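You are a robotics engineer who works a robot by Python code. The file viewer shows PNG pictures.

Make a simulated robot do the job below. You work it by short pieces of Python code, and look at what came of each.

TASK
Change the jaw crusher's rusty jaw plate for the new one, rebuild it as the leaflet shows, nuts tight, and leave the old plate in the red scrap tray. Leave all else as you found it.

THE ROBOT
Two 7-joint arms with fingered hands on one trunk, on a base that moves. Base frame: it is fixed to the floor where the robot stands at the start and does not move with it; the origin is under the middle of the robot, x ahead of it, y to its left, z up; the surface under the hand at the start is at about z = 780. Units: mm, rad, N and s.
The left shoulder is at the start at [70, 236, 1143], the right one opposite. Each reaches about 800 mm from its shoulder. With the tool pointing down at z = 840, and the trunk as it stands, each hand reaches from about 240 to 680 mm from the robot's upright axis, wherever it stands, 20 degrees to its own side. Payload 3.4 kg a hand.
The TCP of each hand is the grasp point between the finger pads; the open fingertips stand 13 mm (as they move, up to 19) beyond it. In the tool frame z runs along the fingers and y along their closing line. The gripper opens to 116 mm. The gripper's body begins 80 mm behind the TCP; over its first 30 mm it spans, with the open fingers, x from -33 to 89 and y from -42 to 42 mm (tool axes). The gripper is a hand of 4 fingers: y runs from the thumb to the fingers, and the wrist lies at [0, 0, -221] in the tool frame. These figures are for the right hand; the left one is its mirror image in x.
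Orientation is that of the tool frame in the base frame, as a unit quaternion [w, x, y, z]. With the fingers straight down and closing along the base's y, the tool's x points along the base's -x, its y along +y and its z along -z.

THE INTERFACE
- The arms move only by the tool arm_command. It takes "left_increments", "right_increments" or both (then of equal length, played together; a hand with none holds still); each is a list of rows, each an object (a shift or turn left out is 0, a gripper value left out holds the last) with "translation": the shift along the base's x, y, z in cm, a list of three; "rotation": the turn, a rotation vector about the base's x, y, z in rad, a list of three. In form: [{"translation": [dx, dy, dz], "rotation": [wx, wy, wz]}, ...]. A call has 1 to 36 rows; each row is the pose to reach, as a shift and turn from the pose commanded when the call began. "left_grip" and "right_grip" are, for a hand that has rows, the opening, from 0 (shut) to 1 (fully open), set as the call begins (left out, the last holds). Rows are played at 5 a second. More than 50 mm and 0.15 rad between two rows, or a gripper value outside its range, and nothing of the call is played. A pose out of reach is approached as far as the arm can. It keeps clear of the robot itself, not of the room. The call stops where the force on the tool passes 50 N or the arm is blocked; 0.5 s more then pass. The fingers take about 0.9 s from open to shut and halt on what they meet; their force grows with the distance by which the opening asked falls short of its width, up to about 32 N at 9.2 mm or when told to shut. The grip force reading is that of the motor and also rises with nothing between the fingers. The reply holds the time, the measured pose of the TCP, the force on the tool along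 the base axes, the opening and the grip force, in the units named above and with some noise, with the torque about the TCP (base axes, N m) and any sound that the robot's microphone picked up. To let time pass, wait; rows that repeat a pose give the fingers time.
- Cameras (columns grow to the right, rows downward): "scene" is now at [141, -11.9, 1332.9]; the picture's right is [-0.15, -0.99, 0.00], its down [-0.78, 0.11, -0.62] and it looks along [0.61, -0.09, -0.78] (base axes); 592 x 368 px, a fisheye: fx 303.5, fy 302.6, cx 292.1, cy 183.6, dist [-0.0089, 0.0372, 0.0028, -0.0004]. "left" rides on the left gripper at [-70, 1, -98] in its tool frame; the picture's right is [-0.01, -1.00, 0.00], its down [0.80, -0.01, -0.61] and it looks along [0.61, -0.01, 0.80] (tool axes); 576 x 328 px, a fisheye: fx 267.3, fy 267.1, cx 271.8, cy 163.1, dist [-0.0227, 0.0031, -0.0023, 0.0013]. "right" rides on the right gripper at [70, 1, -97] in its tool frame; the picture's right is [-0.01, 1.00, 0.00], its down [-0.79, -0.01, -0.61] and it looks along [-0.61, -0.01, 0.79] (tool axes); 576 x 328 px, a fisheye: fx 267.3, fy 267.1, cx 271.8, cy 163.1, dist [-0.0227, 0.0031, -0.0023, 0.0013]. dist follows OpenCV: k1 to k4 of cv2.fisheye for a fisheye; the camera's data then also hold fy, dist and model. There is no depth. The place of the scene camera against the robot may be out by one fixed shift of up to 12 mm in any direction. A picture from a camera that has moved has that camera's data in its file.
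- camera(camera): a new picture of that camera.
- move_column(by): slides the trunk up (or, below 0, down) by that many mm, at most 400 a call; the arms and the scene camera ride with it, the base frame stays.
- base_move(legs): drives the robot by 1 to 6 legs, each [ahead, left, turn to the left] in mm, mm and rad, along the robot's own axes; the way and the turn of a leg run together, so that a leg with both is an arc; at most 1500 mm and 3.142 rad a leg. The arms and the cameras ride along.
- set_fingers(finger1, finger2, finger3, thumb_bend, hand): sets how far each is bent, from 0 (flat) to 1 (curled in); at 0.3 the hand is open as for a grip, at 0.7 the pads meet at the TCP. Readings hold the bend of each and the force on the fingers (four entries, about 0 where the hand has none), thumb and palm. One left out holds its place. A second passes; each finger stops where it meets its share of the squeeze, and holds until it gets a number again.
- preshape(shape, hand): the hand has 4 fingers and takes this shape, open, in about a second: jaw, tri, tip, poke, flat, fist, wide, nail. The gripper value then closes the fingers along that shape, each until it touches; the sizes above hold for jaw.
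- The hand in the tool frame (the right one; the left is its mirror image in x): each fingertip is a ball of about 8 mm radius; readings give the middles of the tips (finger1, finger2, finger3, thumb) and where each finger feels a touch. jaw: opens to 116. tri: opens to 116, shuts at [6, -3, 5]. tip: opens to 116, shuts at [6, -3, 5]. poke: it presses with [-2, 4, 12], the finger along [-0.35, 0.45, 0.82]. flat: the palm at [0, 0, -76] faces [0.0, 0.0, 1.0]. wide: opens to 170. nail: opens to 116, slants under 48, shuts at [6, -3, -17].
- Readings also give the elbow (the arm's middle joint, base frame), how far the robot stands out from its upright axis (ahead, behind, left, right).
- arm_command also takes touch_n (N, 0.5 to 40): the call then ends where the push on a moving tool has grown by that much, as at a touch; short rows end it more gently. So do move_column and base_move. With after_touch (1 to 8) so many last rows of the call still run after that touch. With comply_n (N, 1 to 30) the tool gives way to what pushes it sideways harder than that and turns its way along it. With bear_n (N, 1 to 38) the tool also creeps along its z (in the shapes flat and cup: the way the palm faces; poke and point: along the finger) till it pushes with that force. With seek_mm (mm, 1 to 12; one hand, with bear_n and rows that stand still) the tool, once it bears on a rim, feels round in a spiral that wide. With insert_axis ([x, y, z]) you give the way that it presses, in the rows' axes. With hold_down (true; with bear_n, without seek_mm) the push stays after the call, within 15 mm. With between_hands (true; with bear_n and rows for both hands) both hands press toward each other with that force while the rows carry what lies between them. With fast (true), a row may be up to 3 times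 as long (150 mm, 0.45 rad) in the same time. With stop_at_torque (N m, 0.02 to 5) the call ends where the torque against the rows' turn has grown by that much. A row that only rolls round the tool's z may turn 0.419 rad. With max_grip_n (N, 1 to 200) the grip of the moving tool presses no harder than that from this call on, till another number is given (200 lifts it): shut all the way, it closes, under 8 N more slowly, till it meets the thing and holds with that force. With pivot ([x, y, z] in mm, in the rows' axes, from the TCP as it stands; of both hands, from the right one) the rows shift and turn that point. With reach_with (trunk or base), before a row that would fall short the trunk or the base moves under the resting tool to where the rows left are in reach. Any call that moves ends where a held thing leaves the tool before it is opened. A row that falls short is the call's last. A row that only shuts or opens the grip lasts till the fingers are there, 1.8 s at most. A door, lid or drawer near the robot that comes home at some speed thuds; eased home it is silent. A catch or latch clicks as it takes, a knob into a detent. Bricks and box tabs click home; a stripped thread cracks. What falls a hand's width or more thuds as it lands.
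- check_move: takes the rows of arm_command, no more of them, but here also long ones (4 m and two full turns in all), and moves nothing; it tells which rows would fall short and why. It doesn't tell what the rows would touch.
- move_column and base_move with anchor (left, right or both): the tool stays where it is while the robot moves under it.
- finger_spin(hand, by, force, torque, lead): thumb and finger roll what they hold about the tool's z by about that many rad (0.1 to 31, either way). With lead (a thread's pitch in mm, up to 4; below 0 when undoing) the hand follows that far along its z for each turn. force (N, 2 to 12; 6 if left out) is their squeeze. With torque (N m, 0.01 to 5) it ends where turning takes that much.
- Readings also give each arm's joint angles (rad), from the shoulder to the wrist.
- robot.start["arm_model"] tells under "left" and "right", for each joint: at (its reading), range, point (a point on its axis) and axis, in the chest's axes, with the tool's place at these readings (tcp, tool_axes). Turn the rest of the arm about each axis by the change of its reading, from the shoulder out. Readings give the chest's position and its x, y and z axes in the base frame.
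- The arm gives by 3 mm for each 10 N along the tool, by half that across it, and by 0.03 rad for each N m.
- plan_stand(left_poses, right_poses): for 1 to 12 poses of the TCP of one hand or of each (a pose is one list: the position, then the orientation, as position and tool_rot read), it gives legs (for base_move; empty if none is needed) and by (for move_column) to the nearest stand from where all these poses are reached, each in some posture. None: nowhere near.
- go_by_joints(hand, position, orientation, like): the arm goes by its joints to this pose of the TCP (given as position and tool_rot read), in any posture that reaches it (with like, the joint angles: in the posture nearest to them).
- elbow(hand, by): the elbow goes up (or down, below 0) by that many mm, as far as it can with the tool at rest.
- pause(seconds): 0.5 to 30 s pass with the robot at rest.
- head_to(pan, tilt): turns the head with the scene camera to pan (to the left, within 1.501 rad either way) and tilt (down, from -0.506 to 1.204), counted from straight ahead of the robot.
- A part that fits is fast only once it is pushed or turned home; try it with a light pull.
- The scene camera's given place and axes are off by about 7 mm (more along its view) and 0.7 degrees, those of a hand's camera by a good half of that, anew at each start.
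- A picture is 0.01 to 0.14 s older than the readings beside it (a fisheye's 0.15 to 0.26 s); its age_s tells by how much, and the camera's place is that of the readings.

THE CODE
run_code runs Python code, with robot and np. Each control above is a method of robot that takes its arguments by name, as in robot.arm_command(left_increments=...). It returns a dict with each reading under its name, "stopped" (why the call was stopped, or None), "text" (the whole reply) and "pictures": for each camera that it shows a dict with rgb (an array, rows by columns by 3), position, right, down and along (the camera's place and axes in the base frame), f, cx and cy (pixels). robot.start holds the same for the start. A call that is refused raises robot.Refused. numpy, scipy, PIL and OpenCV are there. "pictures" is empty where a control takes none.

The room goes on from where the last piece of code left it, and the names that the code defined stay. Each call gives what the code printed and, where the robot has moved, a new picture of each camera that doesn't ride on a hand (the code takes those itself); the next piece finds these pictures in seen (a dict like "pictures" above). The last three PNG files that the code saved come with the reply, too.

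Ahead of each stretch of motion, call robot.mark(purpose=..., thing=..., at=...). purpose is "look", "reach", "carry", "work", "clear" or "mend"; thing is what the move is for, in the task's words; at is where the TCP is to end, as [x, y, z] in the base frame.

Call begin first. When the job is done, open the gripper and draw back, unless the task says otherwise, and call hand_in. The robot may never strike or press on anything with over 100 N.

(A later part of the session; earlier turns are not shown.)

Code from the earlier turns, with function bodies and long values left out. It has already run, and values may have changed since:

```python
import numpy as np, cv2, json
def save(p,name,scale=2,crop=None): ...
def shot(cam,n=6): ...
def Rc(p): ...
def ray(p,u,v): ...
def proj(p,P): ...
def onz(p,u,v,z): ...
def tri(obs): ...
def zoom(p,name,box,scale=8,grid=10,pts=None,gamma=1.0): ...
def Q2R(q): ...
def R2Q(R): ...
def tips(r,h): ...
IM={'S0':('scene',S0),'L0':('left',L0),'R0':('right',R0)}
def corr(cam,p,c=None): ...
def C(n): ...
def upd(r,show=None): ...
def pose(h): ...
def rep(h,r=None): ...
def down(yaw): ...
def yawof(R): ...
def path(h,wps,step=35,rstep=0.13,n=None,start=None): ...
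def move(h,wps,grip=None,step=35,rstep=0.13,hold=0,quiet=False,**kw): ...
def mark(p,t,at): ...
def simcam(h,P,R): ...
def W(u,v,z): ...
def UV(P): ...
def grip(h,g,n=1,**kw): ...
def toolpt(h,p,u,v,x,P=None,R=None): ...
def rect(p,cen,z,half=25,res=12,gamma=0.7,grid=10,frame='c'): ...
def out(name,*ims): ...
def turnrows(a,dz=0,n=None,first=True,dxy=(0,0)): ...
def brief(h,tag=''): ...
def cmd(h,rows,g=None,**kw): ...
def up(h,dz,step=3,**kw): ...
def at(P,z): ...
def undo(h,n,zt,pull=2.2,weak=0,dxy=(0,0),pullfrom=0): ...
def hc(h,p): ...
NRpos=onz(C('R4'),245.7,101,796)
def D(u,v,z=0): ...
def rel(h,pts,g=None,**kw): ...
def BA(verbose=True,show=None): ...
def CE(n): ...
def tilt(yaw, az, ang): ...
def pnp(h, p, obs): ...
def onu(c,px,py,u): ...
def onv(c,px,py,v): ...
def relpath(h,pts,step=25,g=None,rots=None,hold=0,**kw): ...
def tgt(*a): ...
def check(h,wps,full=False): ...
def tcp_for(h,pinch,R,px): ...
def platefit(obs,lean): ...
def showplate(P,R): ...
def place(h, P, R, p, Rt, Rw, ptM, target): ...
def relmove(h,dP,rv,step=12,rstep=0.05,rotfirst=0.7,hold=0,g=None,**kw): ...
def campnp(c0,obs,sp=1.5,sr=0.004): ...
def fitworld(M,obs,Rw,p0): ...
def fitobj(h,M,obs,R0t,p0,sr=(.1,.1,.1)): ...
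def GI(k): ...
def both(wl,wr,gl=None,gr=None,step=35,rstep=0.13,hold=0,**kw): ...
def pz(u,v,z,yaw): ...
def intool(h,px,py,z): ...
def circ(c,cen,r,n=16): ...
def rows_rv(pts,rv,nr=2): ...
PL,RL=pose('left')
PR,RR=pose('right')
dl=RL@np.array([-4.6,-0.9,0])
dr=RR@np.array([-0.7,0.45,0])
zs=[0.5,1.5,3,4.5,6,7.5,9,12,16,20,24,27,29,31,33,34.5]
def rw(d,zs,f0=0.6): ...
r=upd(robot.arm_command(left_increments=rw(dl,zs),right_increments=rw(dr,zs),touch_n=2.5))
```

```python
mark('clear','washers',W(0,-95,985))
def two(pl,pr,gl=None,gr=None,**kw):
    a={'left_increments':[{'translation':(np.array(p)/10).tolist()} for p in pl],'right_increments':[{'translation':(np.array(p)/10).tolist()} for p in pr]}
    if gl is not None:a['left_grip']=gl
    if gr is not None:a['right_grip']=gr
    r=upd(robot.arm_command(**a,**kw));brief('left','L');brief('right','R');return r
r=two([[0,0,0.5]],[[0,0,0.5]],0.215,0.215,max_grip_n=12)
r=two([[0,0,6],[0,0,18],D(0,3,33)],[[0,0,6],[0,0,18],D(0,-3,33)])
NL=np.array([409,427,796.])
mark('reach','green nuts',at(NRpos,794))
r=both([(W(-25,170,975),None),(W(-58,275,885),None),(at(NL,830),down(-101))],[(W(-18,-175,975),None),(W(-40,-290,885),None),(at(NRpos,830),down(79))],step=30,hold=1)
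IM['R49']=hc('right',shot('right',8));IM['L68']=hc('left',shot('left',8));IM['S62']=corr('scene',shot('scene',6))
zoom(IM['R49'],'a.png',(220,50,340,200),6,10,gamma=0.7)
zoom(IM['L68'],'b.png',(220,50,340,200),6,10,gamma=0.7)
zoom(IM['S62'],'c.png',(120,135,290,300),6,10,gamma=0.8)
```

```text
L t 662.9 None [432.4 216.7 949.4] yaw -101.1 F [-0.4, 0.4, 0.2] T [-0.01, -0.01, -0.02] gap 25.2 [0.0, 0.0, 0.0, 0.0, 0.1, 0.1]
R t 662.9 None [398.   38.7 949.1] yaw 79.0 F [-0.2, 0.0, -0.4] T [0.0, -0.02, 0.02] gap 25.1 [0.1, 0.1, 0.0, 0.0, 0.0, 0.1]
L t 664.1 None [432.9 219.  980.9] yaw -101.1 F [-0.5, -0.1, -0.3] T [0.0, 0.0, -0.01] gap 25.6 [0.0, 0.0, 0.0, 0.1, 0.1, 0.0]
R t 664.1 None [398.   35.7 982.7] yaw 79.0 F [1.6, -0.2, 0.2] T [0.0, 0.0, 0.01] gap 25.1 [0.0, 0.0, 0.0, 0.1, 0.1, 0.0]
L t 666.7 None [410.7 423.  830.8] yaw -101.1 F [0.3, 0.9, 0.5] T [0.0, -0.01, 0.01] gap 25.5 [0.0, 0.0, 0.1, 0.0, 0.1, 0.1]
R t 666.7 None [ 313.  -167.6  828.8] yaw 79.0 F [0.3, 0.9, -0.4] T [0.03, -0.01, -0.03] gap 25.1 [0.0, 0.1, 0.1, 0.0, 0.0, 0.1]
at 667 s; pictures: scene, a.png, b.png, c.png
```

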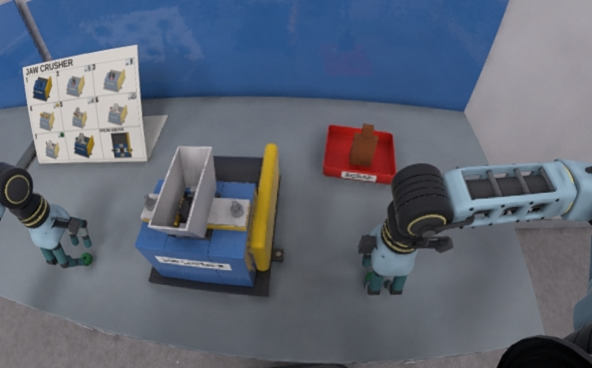

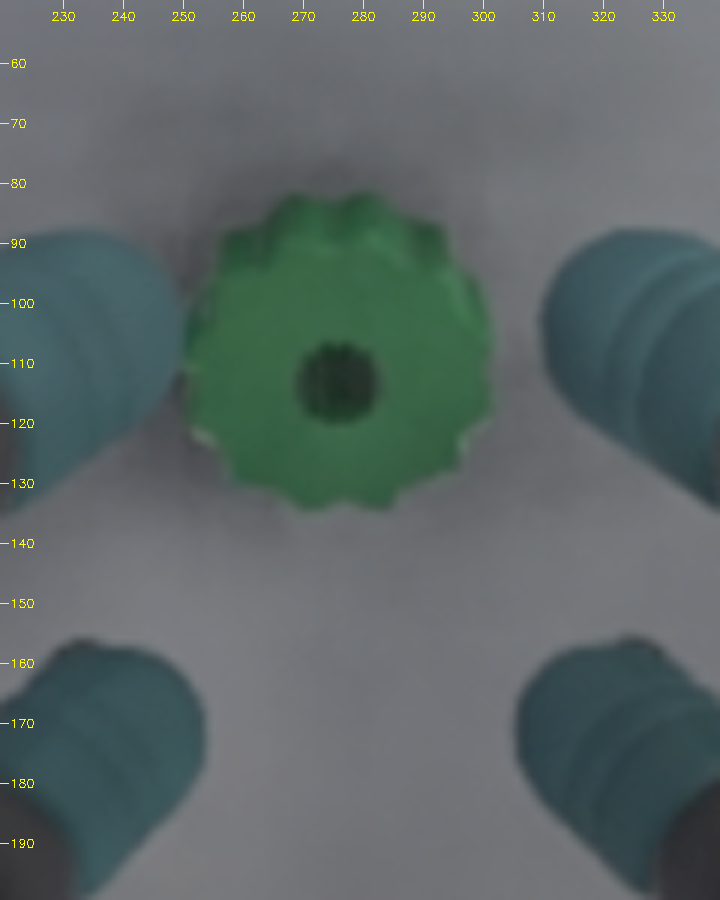

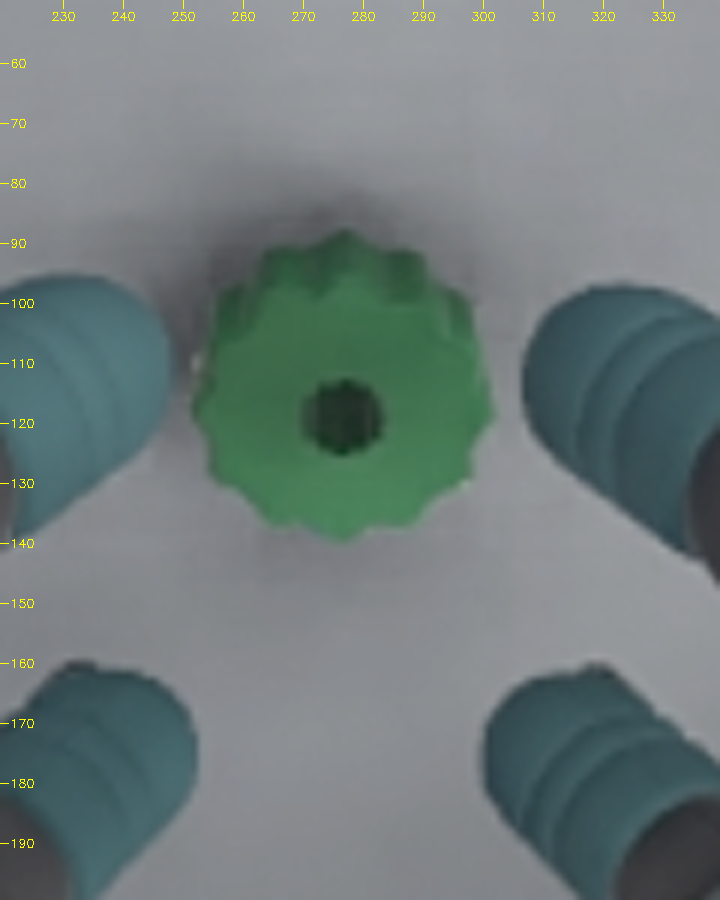

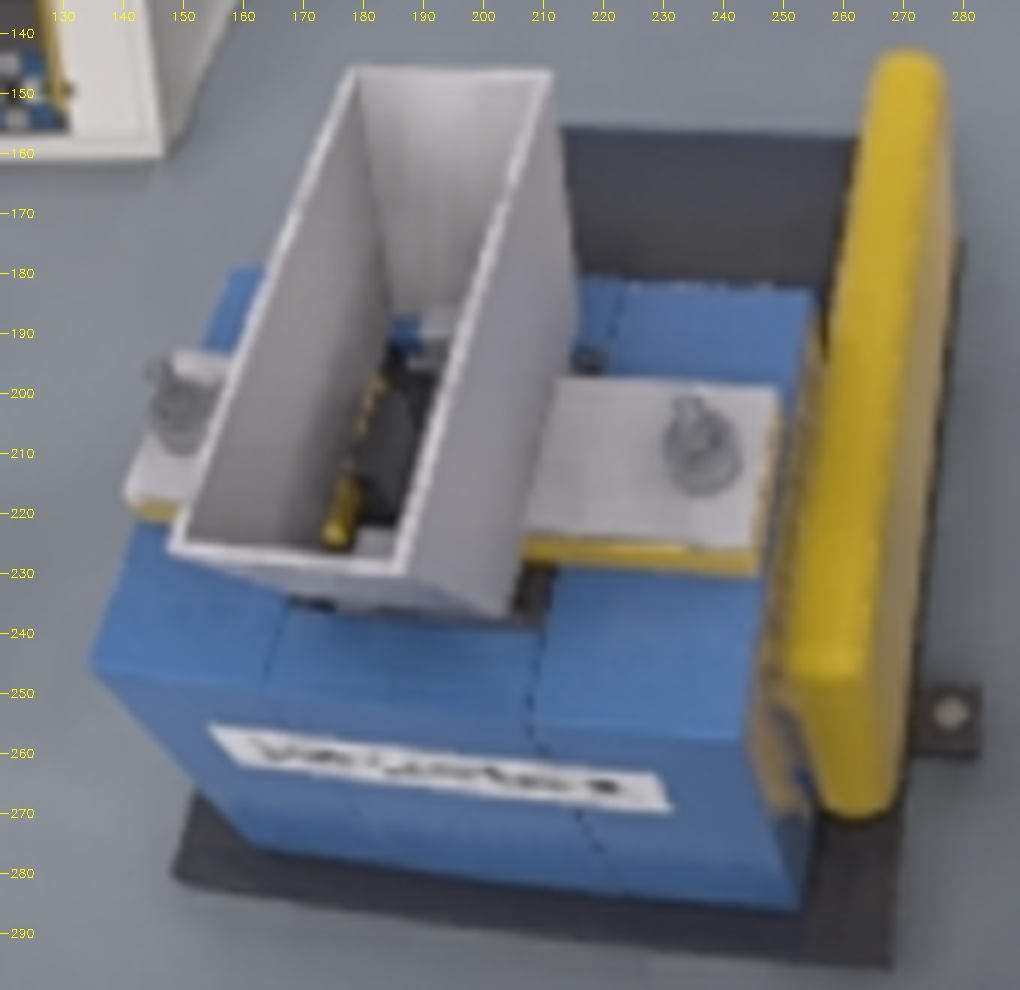

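```python
a=intool('left',276.5,119,34.8);b=intool('right',275.8,113.3,32.8);print(a,b)
PL,RL=pose('left');PR,RR=pose('right')
dl=RL@np.array([a[0],a[1],0]);dr=RR@np.array([b[0],b[1],0]);dl[2]=0;dr[2]=0
zl=PL[2]-794.2;zr=PR[2]-794.6
r=two([dl*0.7+[0,0,-0.25*zl],dl+[0,0,-0.55*zl],dl+[0,0,-0.8*zl],dl+[0,0,-0.93*zl],dl+[0,0,-zl]],[dr*0.7+[0,0,-0.25*zr],dr+[0,0,-0.55*zr],dr+[0,0,-0.8*zr],dr+[0,0,-0.93*zr],dr+[0,0,-zr]])
r=two([[0,0,0]],[[0,0,0]],0,0,max_grip_n=12)
IM['R50']=hc('right',shot('right',8));IM['L69']=hc('left',shot('left',8))
zoom(IM['R50'],'a.png',(220,70,340,220),6,10,gamma=0.7)
zoom(IM['L69'],'b.png',(220,70,340,220),6,10,gamma=0.7)
print(r.get('left_touch'),r.get('right_touch'))
```

```text
[-1.4 -0.7 34.8] [-0.5 -1.1 32.8]
L t 668.1 None [408.8 424.6 795.1] yaw -101.1 F [-0.3, 0.1, -0.6] T [0.03, -0.02, 0.0] gap 25.5 [0.0, 0.0, 0.1, 0.0, 0.0, 0.0]
R t 668.1 None [ 315.  -169.4  794.7] yaw 78.9 F [-0.2, 0.5, -0.4] T [-0.01, -0.02, 0.02] gap 25.1 [0.1, 0.0, 0.0, 0.0, 0.1, 0.0]
L t 670.2 None [408.4 424.4 795. ] yaw -101.1 F [-0.4, -0.2, 0.0] T [-0.01, -0.06, 0.03] gap 0.0 [13.7, 19.9, 17.0, 0.1, 10.2, 0.0]
R t 670.2 None [ 314.3 -168.3  795.6] yaw 78.9 F [0.1, 0.1, 0.3] T [-0.02, -0.01, 0.0] gap 2.3 [8.3, 9.3, 8.1, 0.1, 8.9, 0.0]
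[[-14.9, 1.2, 3.1], [16.2, -0.2, 3.4], [15.8, -1.0, 2.6], [-15.8, -0.9, 3.0]] [[14.4, 3.4, 1.5], [-14.2, 1.9, 2.1], [-14.1, -1.3, 2.7], [15.2, -2.2, 2.2]]
at 670 s; pictures: scene, a.png, b.png
```

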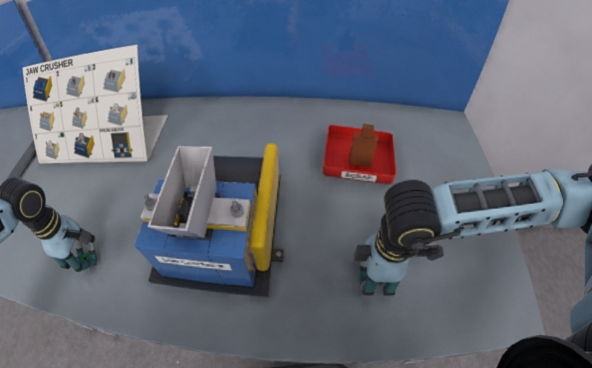

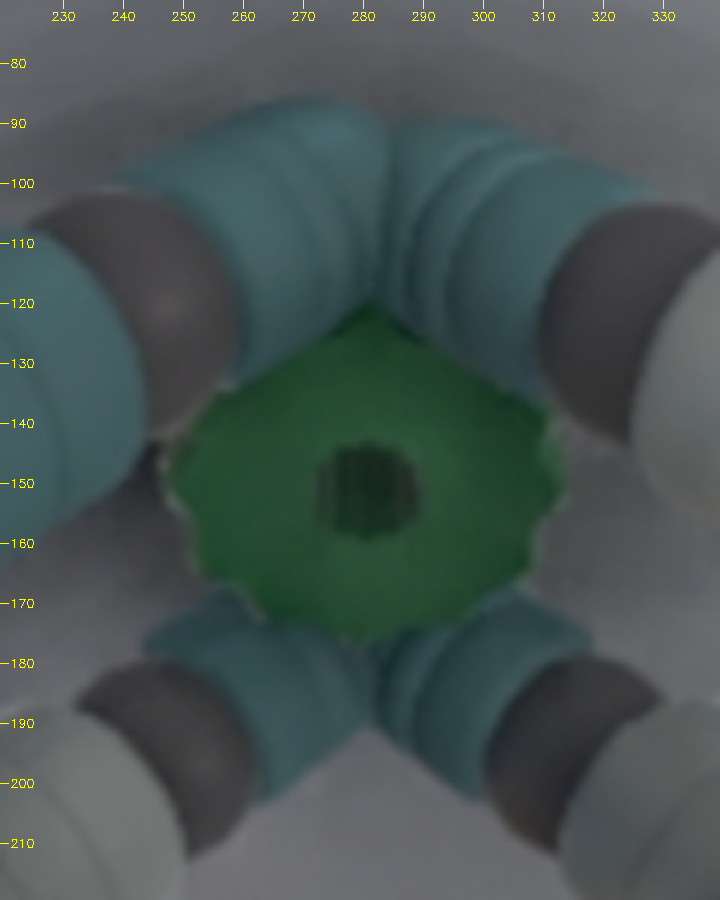

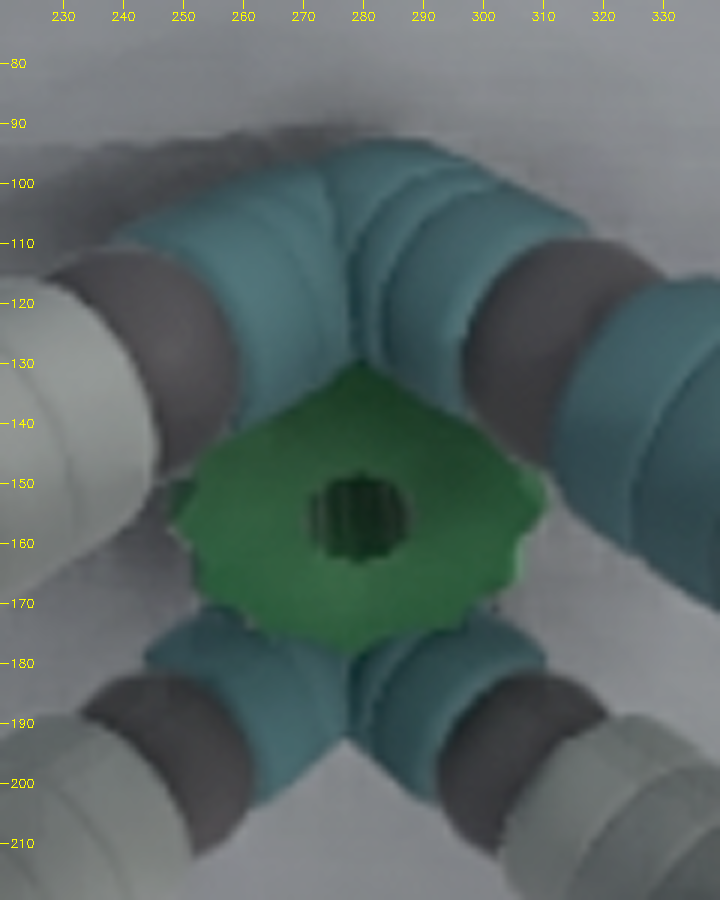

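```python
PL,_=pose('left');PR,_=pose('right')
for yl,yr in [(-75,105),(-127,53),(-75,53),(-127,105)]:
    wl=[(W(-25,170,990),down(-101)),(W(0,74.4,985),down(yl)),(W(0,74.4,960),None)];wr=[(W(-18,-175,990),down(79)),(W(0.4,-73.5,985),down(yr)),(W(0.4,-73.5,960),None)]
    print(yl,yr,robot.check_move(left_increments=path('left',wl,n=16),right_increments=path('right',wr,n=16))['text'].split('\n')[0])
mark('carry','green nuts',W(0.4,-73.5,963))
r=both([(at(PL,803),None),(at(PL,819),None)],[(at(PR,803),None),(at(PR,819),None)],step=8)
print(r.get('left_touch'),r.get('right_touch'))
IM['R51']=hc('right',shot('right',4));IM['L70']=hc('left',shot('left',4))
zoom(IM['R51'],'a.png',(220,70,340,220),5,10,gamma=0.7)
zoom(IM['L70'],'b.png',(220,70,340,220),5,10,gamma=0.7)
```

```text
-75 105 every row is in reach
-127 53 every row is in reach
-75 53 every row is in reach
-127 105 every row is in reach
L t 671.4 None [407.2 425.8 817.5] yaw -101.1 F [-0.4, 0.7, -1.1] T [-0.01, -0.01, 0.03] gap 0.0 [0.0, 0.0, 0.1, 0.0, 0.1, 0.0]
R t 671.4 None [ 314.3 -167.8  817.3] yaw 78.9 F [0.6, 0.2, -0.8] T [-0.02, 0.01, 0.03] gap 2.0 [8.8, 9.4, 8.5, 0.0, 8.9, 0.0]
None [[14.0, 3.9, 1.6], [-15.0, 1.4, 2.1], [-13.8, -1.0, 2.0], [15.2, -2.7, 2.6]]
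at 671 s; pictures: scene, a.png, b.png
```

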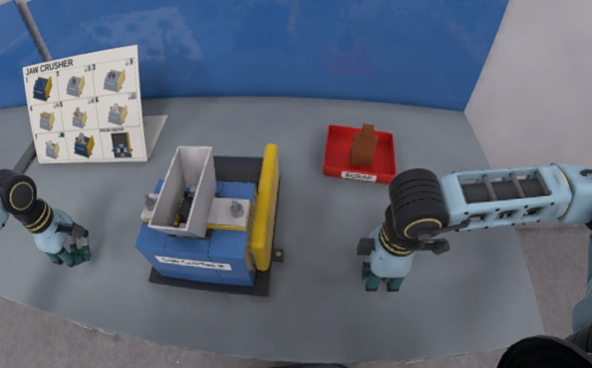

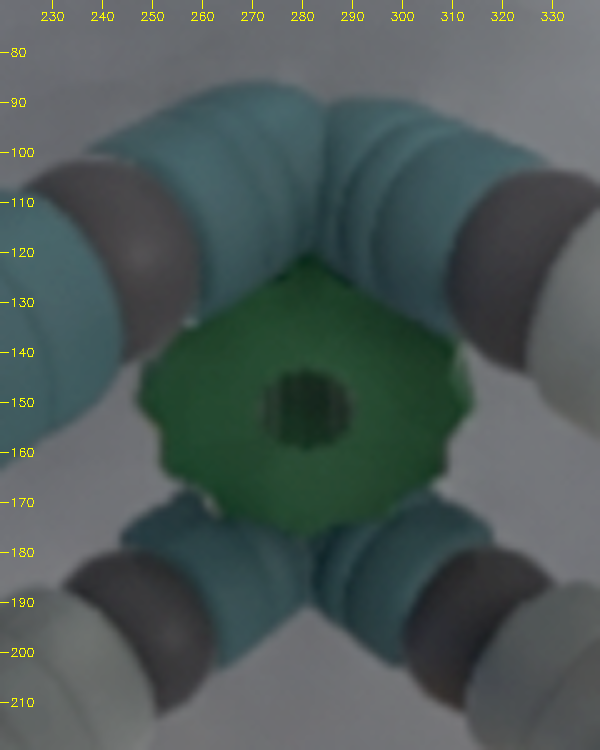

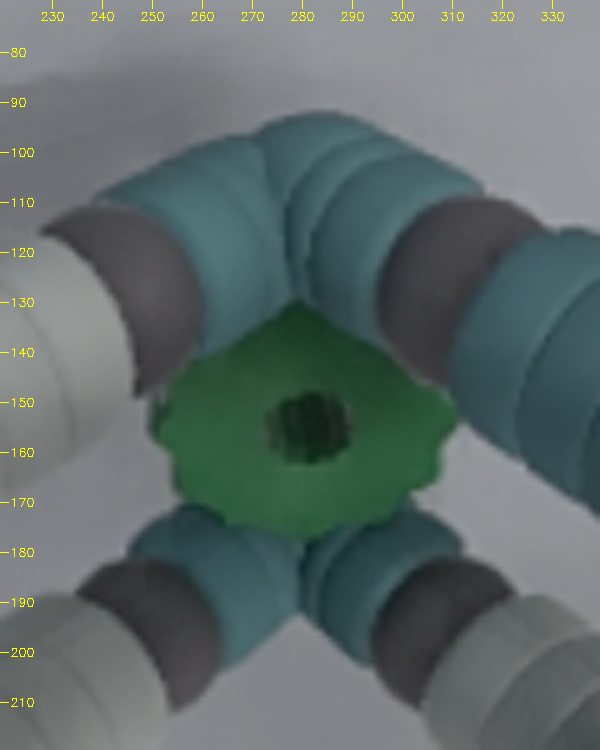

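```python
r=upd(robot.pause(seconds=0.5))
for k,v in r.items():
    if k.startswith('left_') and k not in('left_joint angles','left_elbow'): print(k,v)
print(r['right_fingertips'],r['right_bend'],r['right_finger_force'])
IM['L70']=hc('left',shot('left',10))
zoom(IM['L70'],'a.png',(230,85,330,215),8,10,gamma=0.55)
zoom(IM['L69'],'b.png',(230,85,330,215),8,10,gamma=0.55)
zoom(corr('scene',shot('scene',8)),'c.png',(30,210,120,290),10,10,gamma=0.7)
```

```text
left_position [406.8, 425.8, 817.4]
left_tool_rot [-0.002, 0.772, 0.635, 0.0]
left_contact_force [-0.9, -0.1, 0.2]
left_mean force [-0.13, -0.31, -0.19]
left_ft_torque [0.02, -0.02, -0.01]
left_finger_gap 0.0
left_finger_force 12.0
left_shape tip
left_bend [0.72, 0.73, 0.71, 0.7]
left_finger forces [0.0, 0.1, 0.1, 0.0, 0.0, 0.1]
left_fingertips [[-18.8, 4.1, 3.5], [19.1, 1.5, 2.6], [19.3, -5.1, 5.3], [-21.4, -1.1, 3.0]]
[[19.3, 5.9, 2.3], [-18.3, 4.1, 2.8], [-19.3, -2.5, 2.6], [20.0, -4.8, 2.7]] [0.72, 0.72, 0.73, 0.73] 12.1
at 672 s; pictures: scene, a.png, b.png, c.png
```

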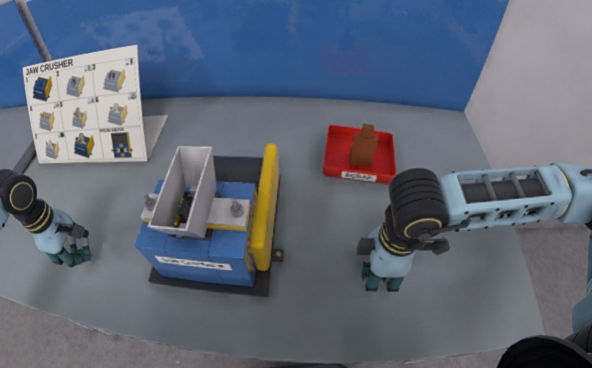

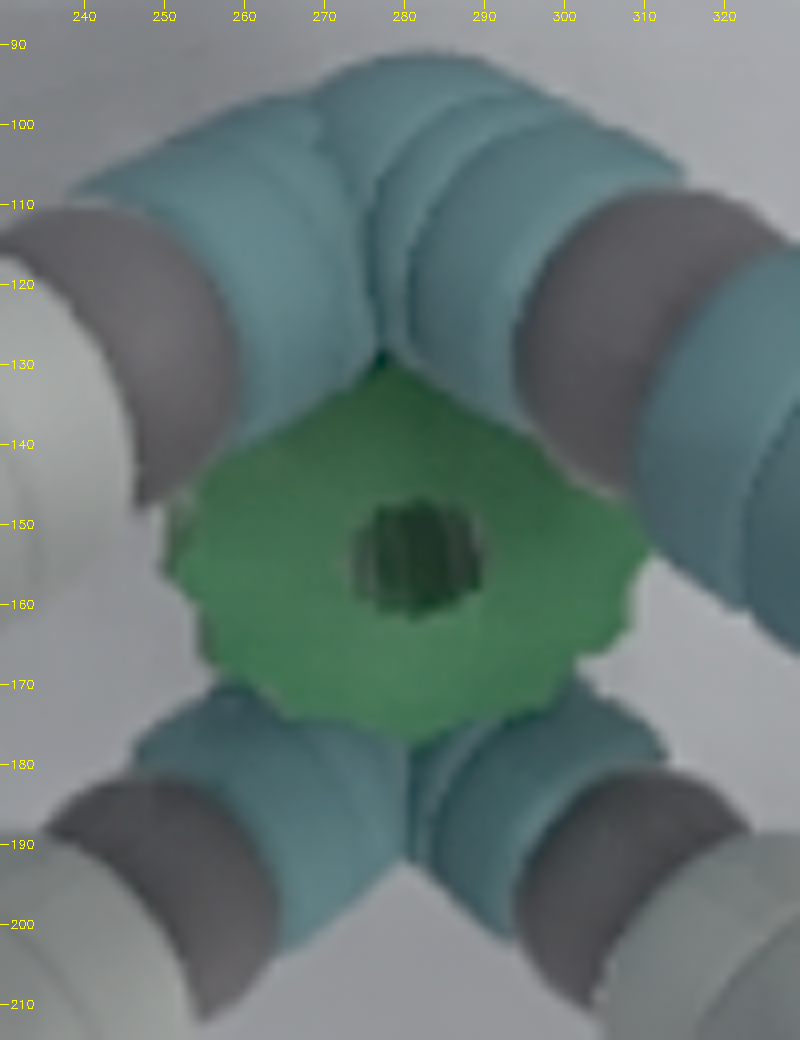

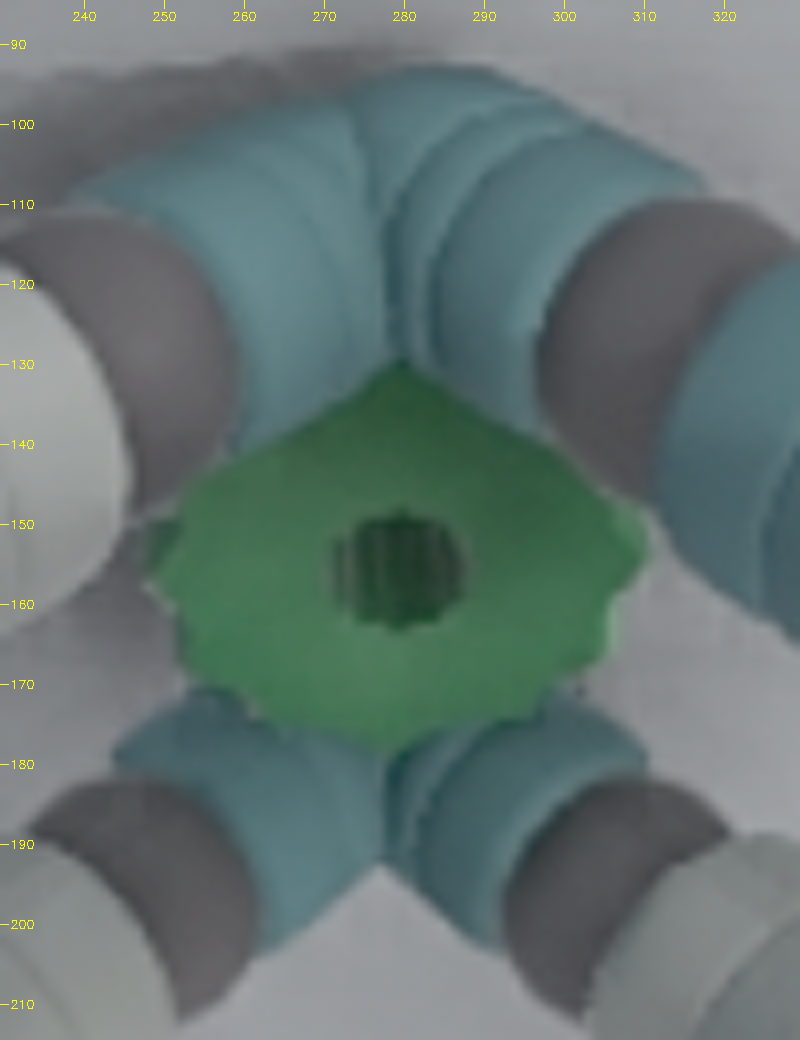

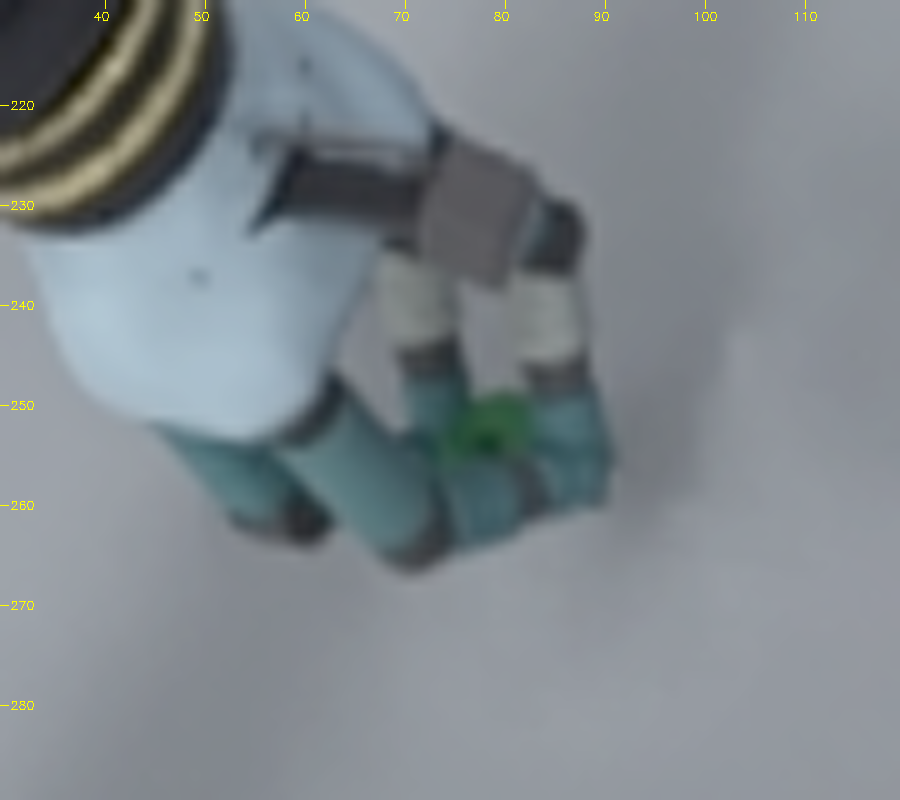

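```python
PL,_=pose('left')
mark('mend','left green nut',at(PL,794))
r=rel('left',[[0,0,-z] for z in (5,10,15,18,20,22,23.5,25)],touch_n=3)
r=rel('left',[[0,0,0]],g=0.15)
IM['L71']=hc('left',shot('left',6))
zoom(IM['L71'],'a.png',(220,85,340,215),7,10,gamma=0.55);print(r['left_fingertips'])
```

```text
t 673.8 None [410.1 424.4 794.7] yaw -101.1 F [0.0, -0.4, 3.2] T [0.0, 0.04, 0.02] gap 0.0 [0.0, 20.5, 0.1, 0.1, 0.0, 0.0]
 t 675.2 None [408.2 425.  794.5] yaw -101.1 F [0.2, -0.8, 0.2] T [0.03, 0.0, 0.05] gap 18.8 [2.9, 3.1, 0.0, 0.0, 0.0, 0.0]
[[-18.6, 16.0, 3.3], [18.3, 16.5, 3.3], [19.1, -12.3, 3.5], [-18.6, -14.2, 2.8]]
at 676 s; pictures: scene, a.png
```

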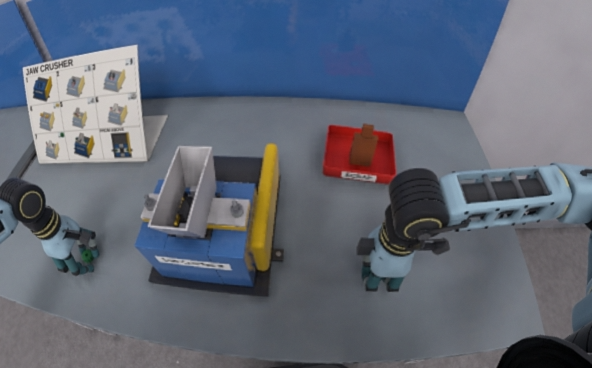

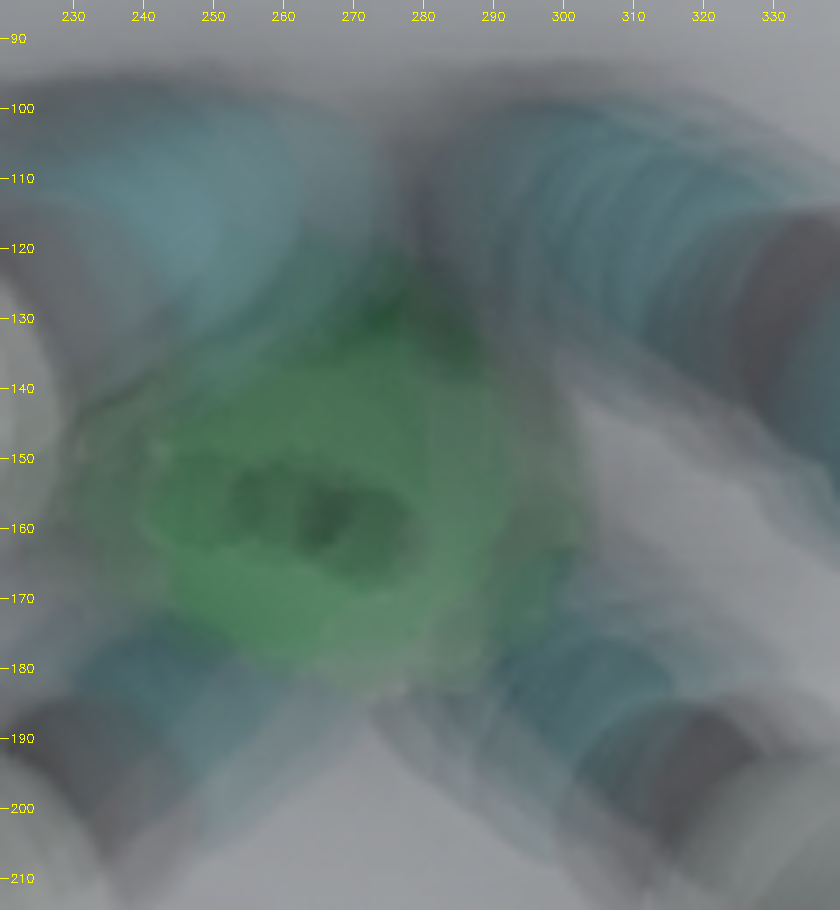

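```python
r=upd(robot.pause(seconds=0.5));brief('left');print(r['left_fingertips'],r.get('left_touch'))
IM['L71']=hc('left',shot('left',6))
zoom(IM['L71'],'a.png',(200,85,340,215),7,10,gamma=0.55)
```

```text
t 676.7 None [410.4 423.  794.4] yaw -101.0 F [1.5, 0.1, 2.7] T [0.03, -0.06, -0.03] gap 16.7 [2.6, 4.3, 0.0, 0.0, 0.0, 0.0]
[[-18.6, 18.4, 6.0], [19.3, 19.2, 6.4], [18.9, -17.1, 4.7], [-18.6, -17.2, 5.1]] [[-14.8, 17.0, 7.3], [14.9, 19.4, 10.4], None, None]
at 677 s; pictures: scene, a.png
```

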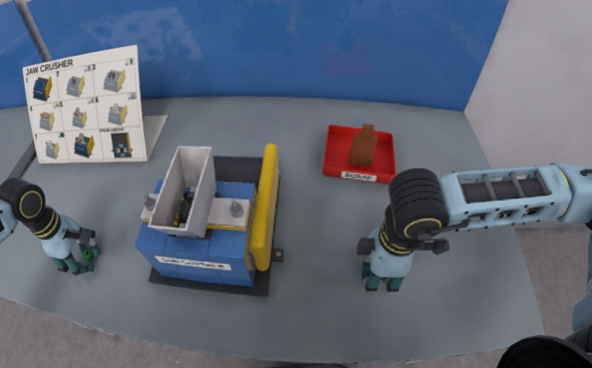

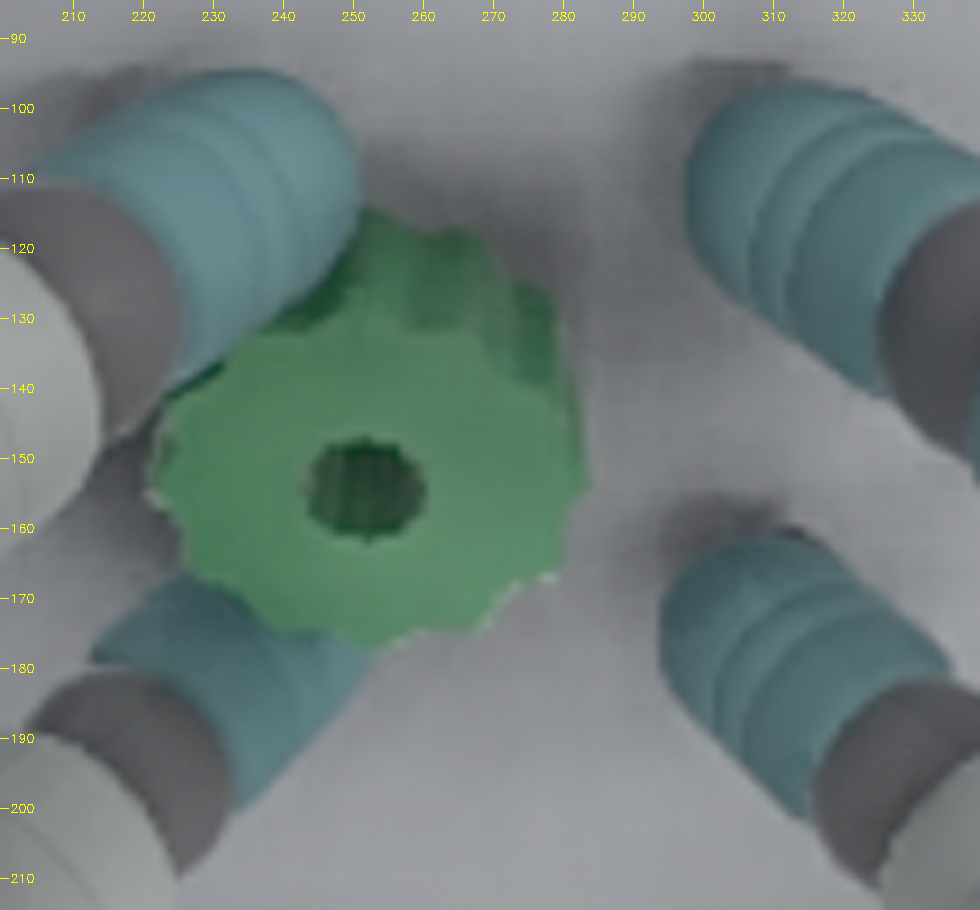

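```python
r=rel('left',[[0,0,0.6]],g=0.012,max_grip_n=7)
r=upd(robot.pause(seconds=0.5));brief('left');print(r['left_fingertips'],r.get('left_touch'))
IM['L72']=hc('left',shot('left',6))
zoom(IM['L72'],'a.png',(210,85,350,215),7,10,gamma=0.55)
```

```text
t 678.3 None [409.3 423.8 795.5] yaw -101.1 F [-0.9, 0.5, 1.2] T [0.03, 0.03, -0.02] gap 0.0 [7.9, 7.4, 8.6, 0.1, 6.5, 0.1]
 t 678.8 None [409.4 423.8 795.5] yaw -101.1 F [-0.3, 0.9, 1.2] T [0.03, 0.0, 0.03] gap 0.0 [7.7, 7.6, 8.7, 0.1, 6.9, 0.0]
[[-18.4, 5.7, 4.3], [18.5, 5.6, 5.0], [19.2, -4.5, 5.2], [-18.8, -3.2, 3.5]] [[-14.3, 4.0, 3.7], [13.1, 2.3, 3.6], [14.1, -3.8, 6.3], [-14.7, -0.3, 3.6]]
at 679 s; pictures: scene, a.png
```

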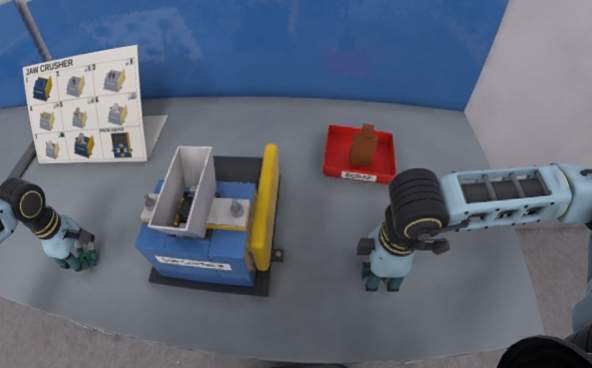

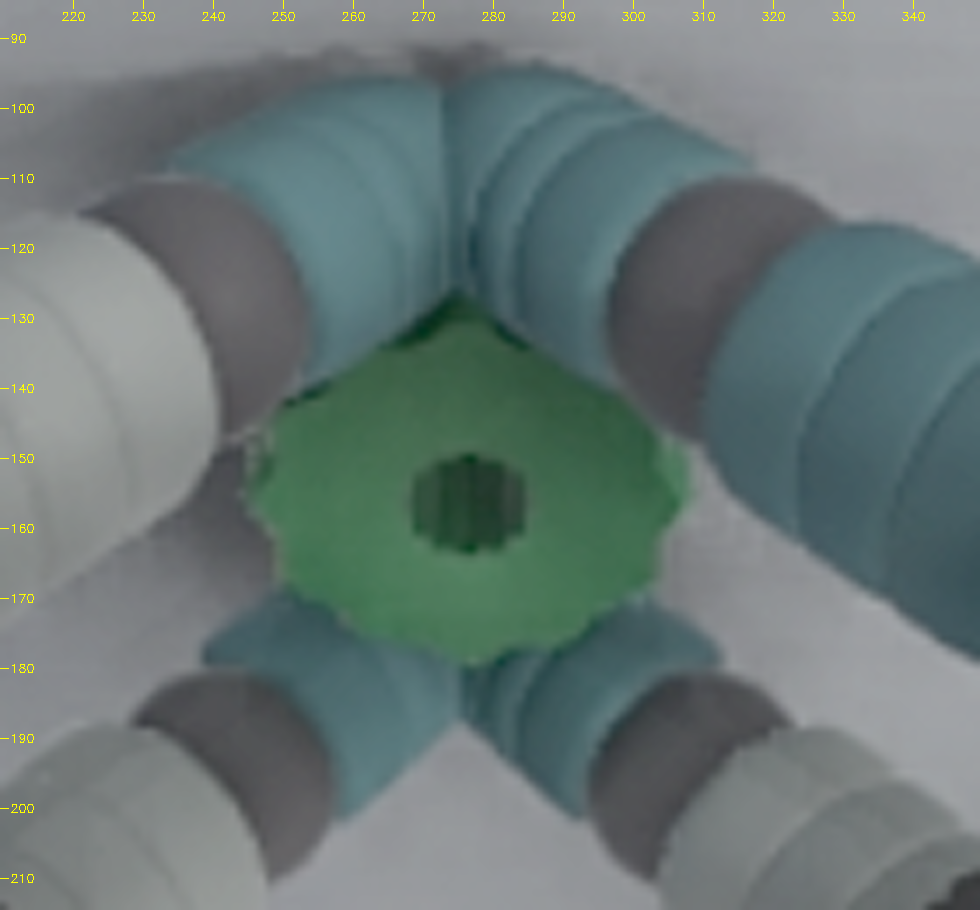

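```python
PL,_=pose('left')
mark('carry','green nuts',W(0.4,-73.5,963))
r=rel('left',[[0,0,6],[0,0,14],[0,0,23]]);print(r.get('left_touch'),r['left_fingertips'])
if min(r['left_finger forces'][:3])>3:
    wl=[(W(-55,270,900),None),(W(-25,160,986),down(-90)),(W(0,74.4,982),down(-75))];wr=[(W(-40,-280,900),None),(W(-18,-165,986),down(92)),(W(0.4,-73.5,982),down(105))]
    r=both(wl,wr,step=26,hold=2)
print(r.get('left_touch'),r.get('right_touch'))
IM['R52']=hc('right',shot('right',8));IM['L73']=hc('left',shot('left',8));IM['S63']=corr('scene',shot('scene',8))
zoom(IM['R52'],'a.png',(130,0,430,260),4,10,gamma=0.6,pts=circ(IM['R52'],W(0.4,-73.5,962.5),4,8))
zoom(IM['L73'],'b.png',(130,0,430,260),4,10,gamma=0.6,pts=circ(IM['L73'],W(0,74.4,962.5),4,8))
zoom(IM['S63'],'c.png',(110,150,280,260),7,10,gamma=0.7)
```

```text
t 679.9 None [406.6 424.5 817.3] yaw -101.1 F [-0.2, -0.4, -0.3] T [0.0, -0.03, 0.01] gap 0.0 [7.7, 7.7, 7.8, 0.0, 7.1, 0.0]
[[-13.7, 3.3, 4.0], [12.9, 3.1, 4.0], [13.6, -3.3, 5.2], [-15.1, -0.9, 4.4]] [[-18.4, 5.7, 4.3], [18.5, 5.6, 5.0], [19.2, -4.5, 5.2], [-18.8, -3.2, 3.5]]
L t 683.0 None [433.1 204.4 982.1] yaw -74.7 F [-0.7, -0.1, 0.4] T [0.01, 0.02, 0.05] gap 0.0 [8.7, 8.3, 8.8, 0.0, 7.8, 0.1]
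R t 683.0 None [402.9  55.8 983.2] yaw 105.0 F [0.4, -0.3, -1.1] T [0.0, -0.03, -0.02] gap 1.5 [14.3, 11.4, 14.0, 0.1, 10.6, 0.1]
[[-13.1, 3.8, 4.0], [13.1, 2.9, 3.0], [13.9, -3.1, 4.5], [-15.7, -0.9, 3.8]] [[13.3, 3.3, 2.0], [-14.5, 2.0, 1.6], [-13.7, -1.0, 1.1], [14.8, -1.0, 1.7]]
at 683 s; pictures: scene, a.png, b.png, c.png
```

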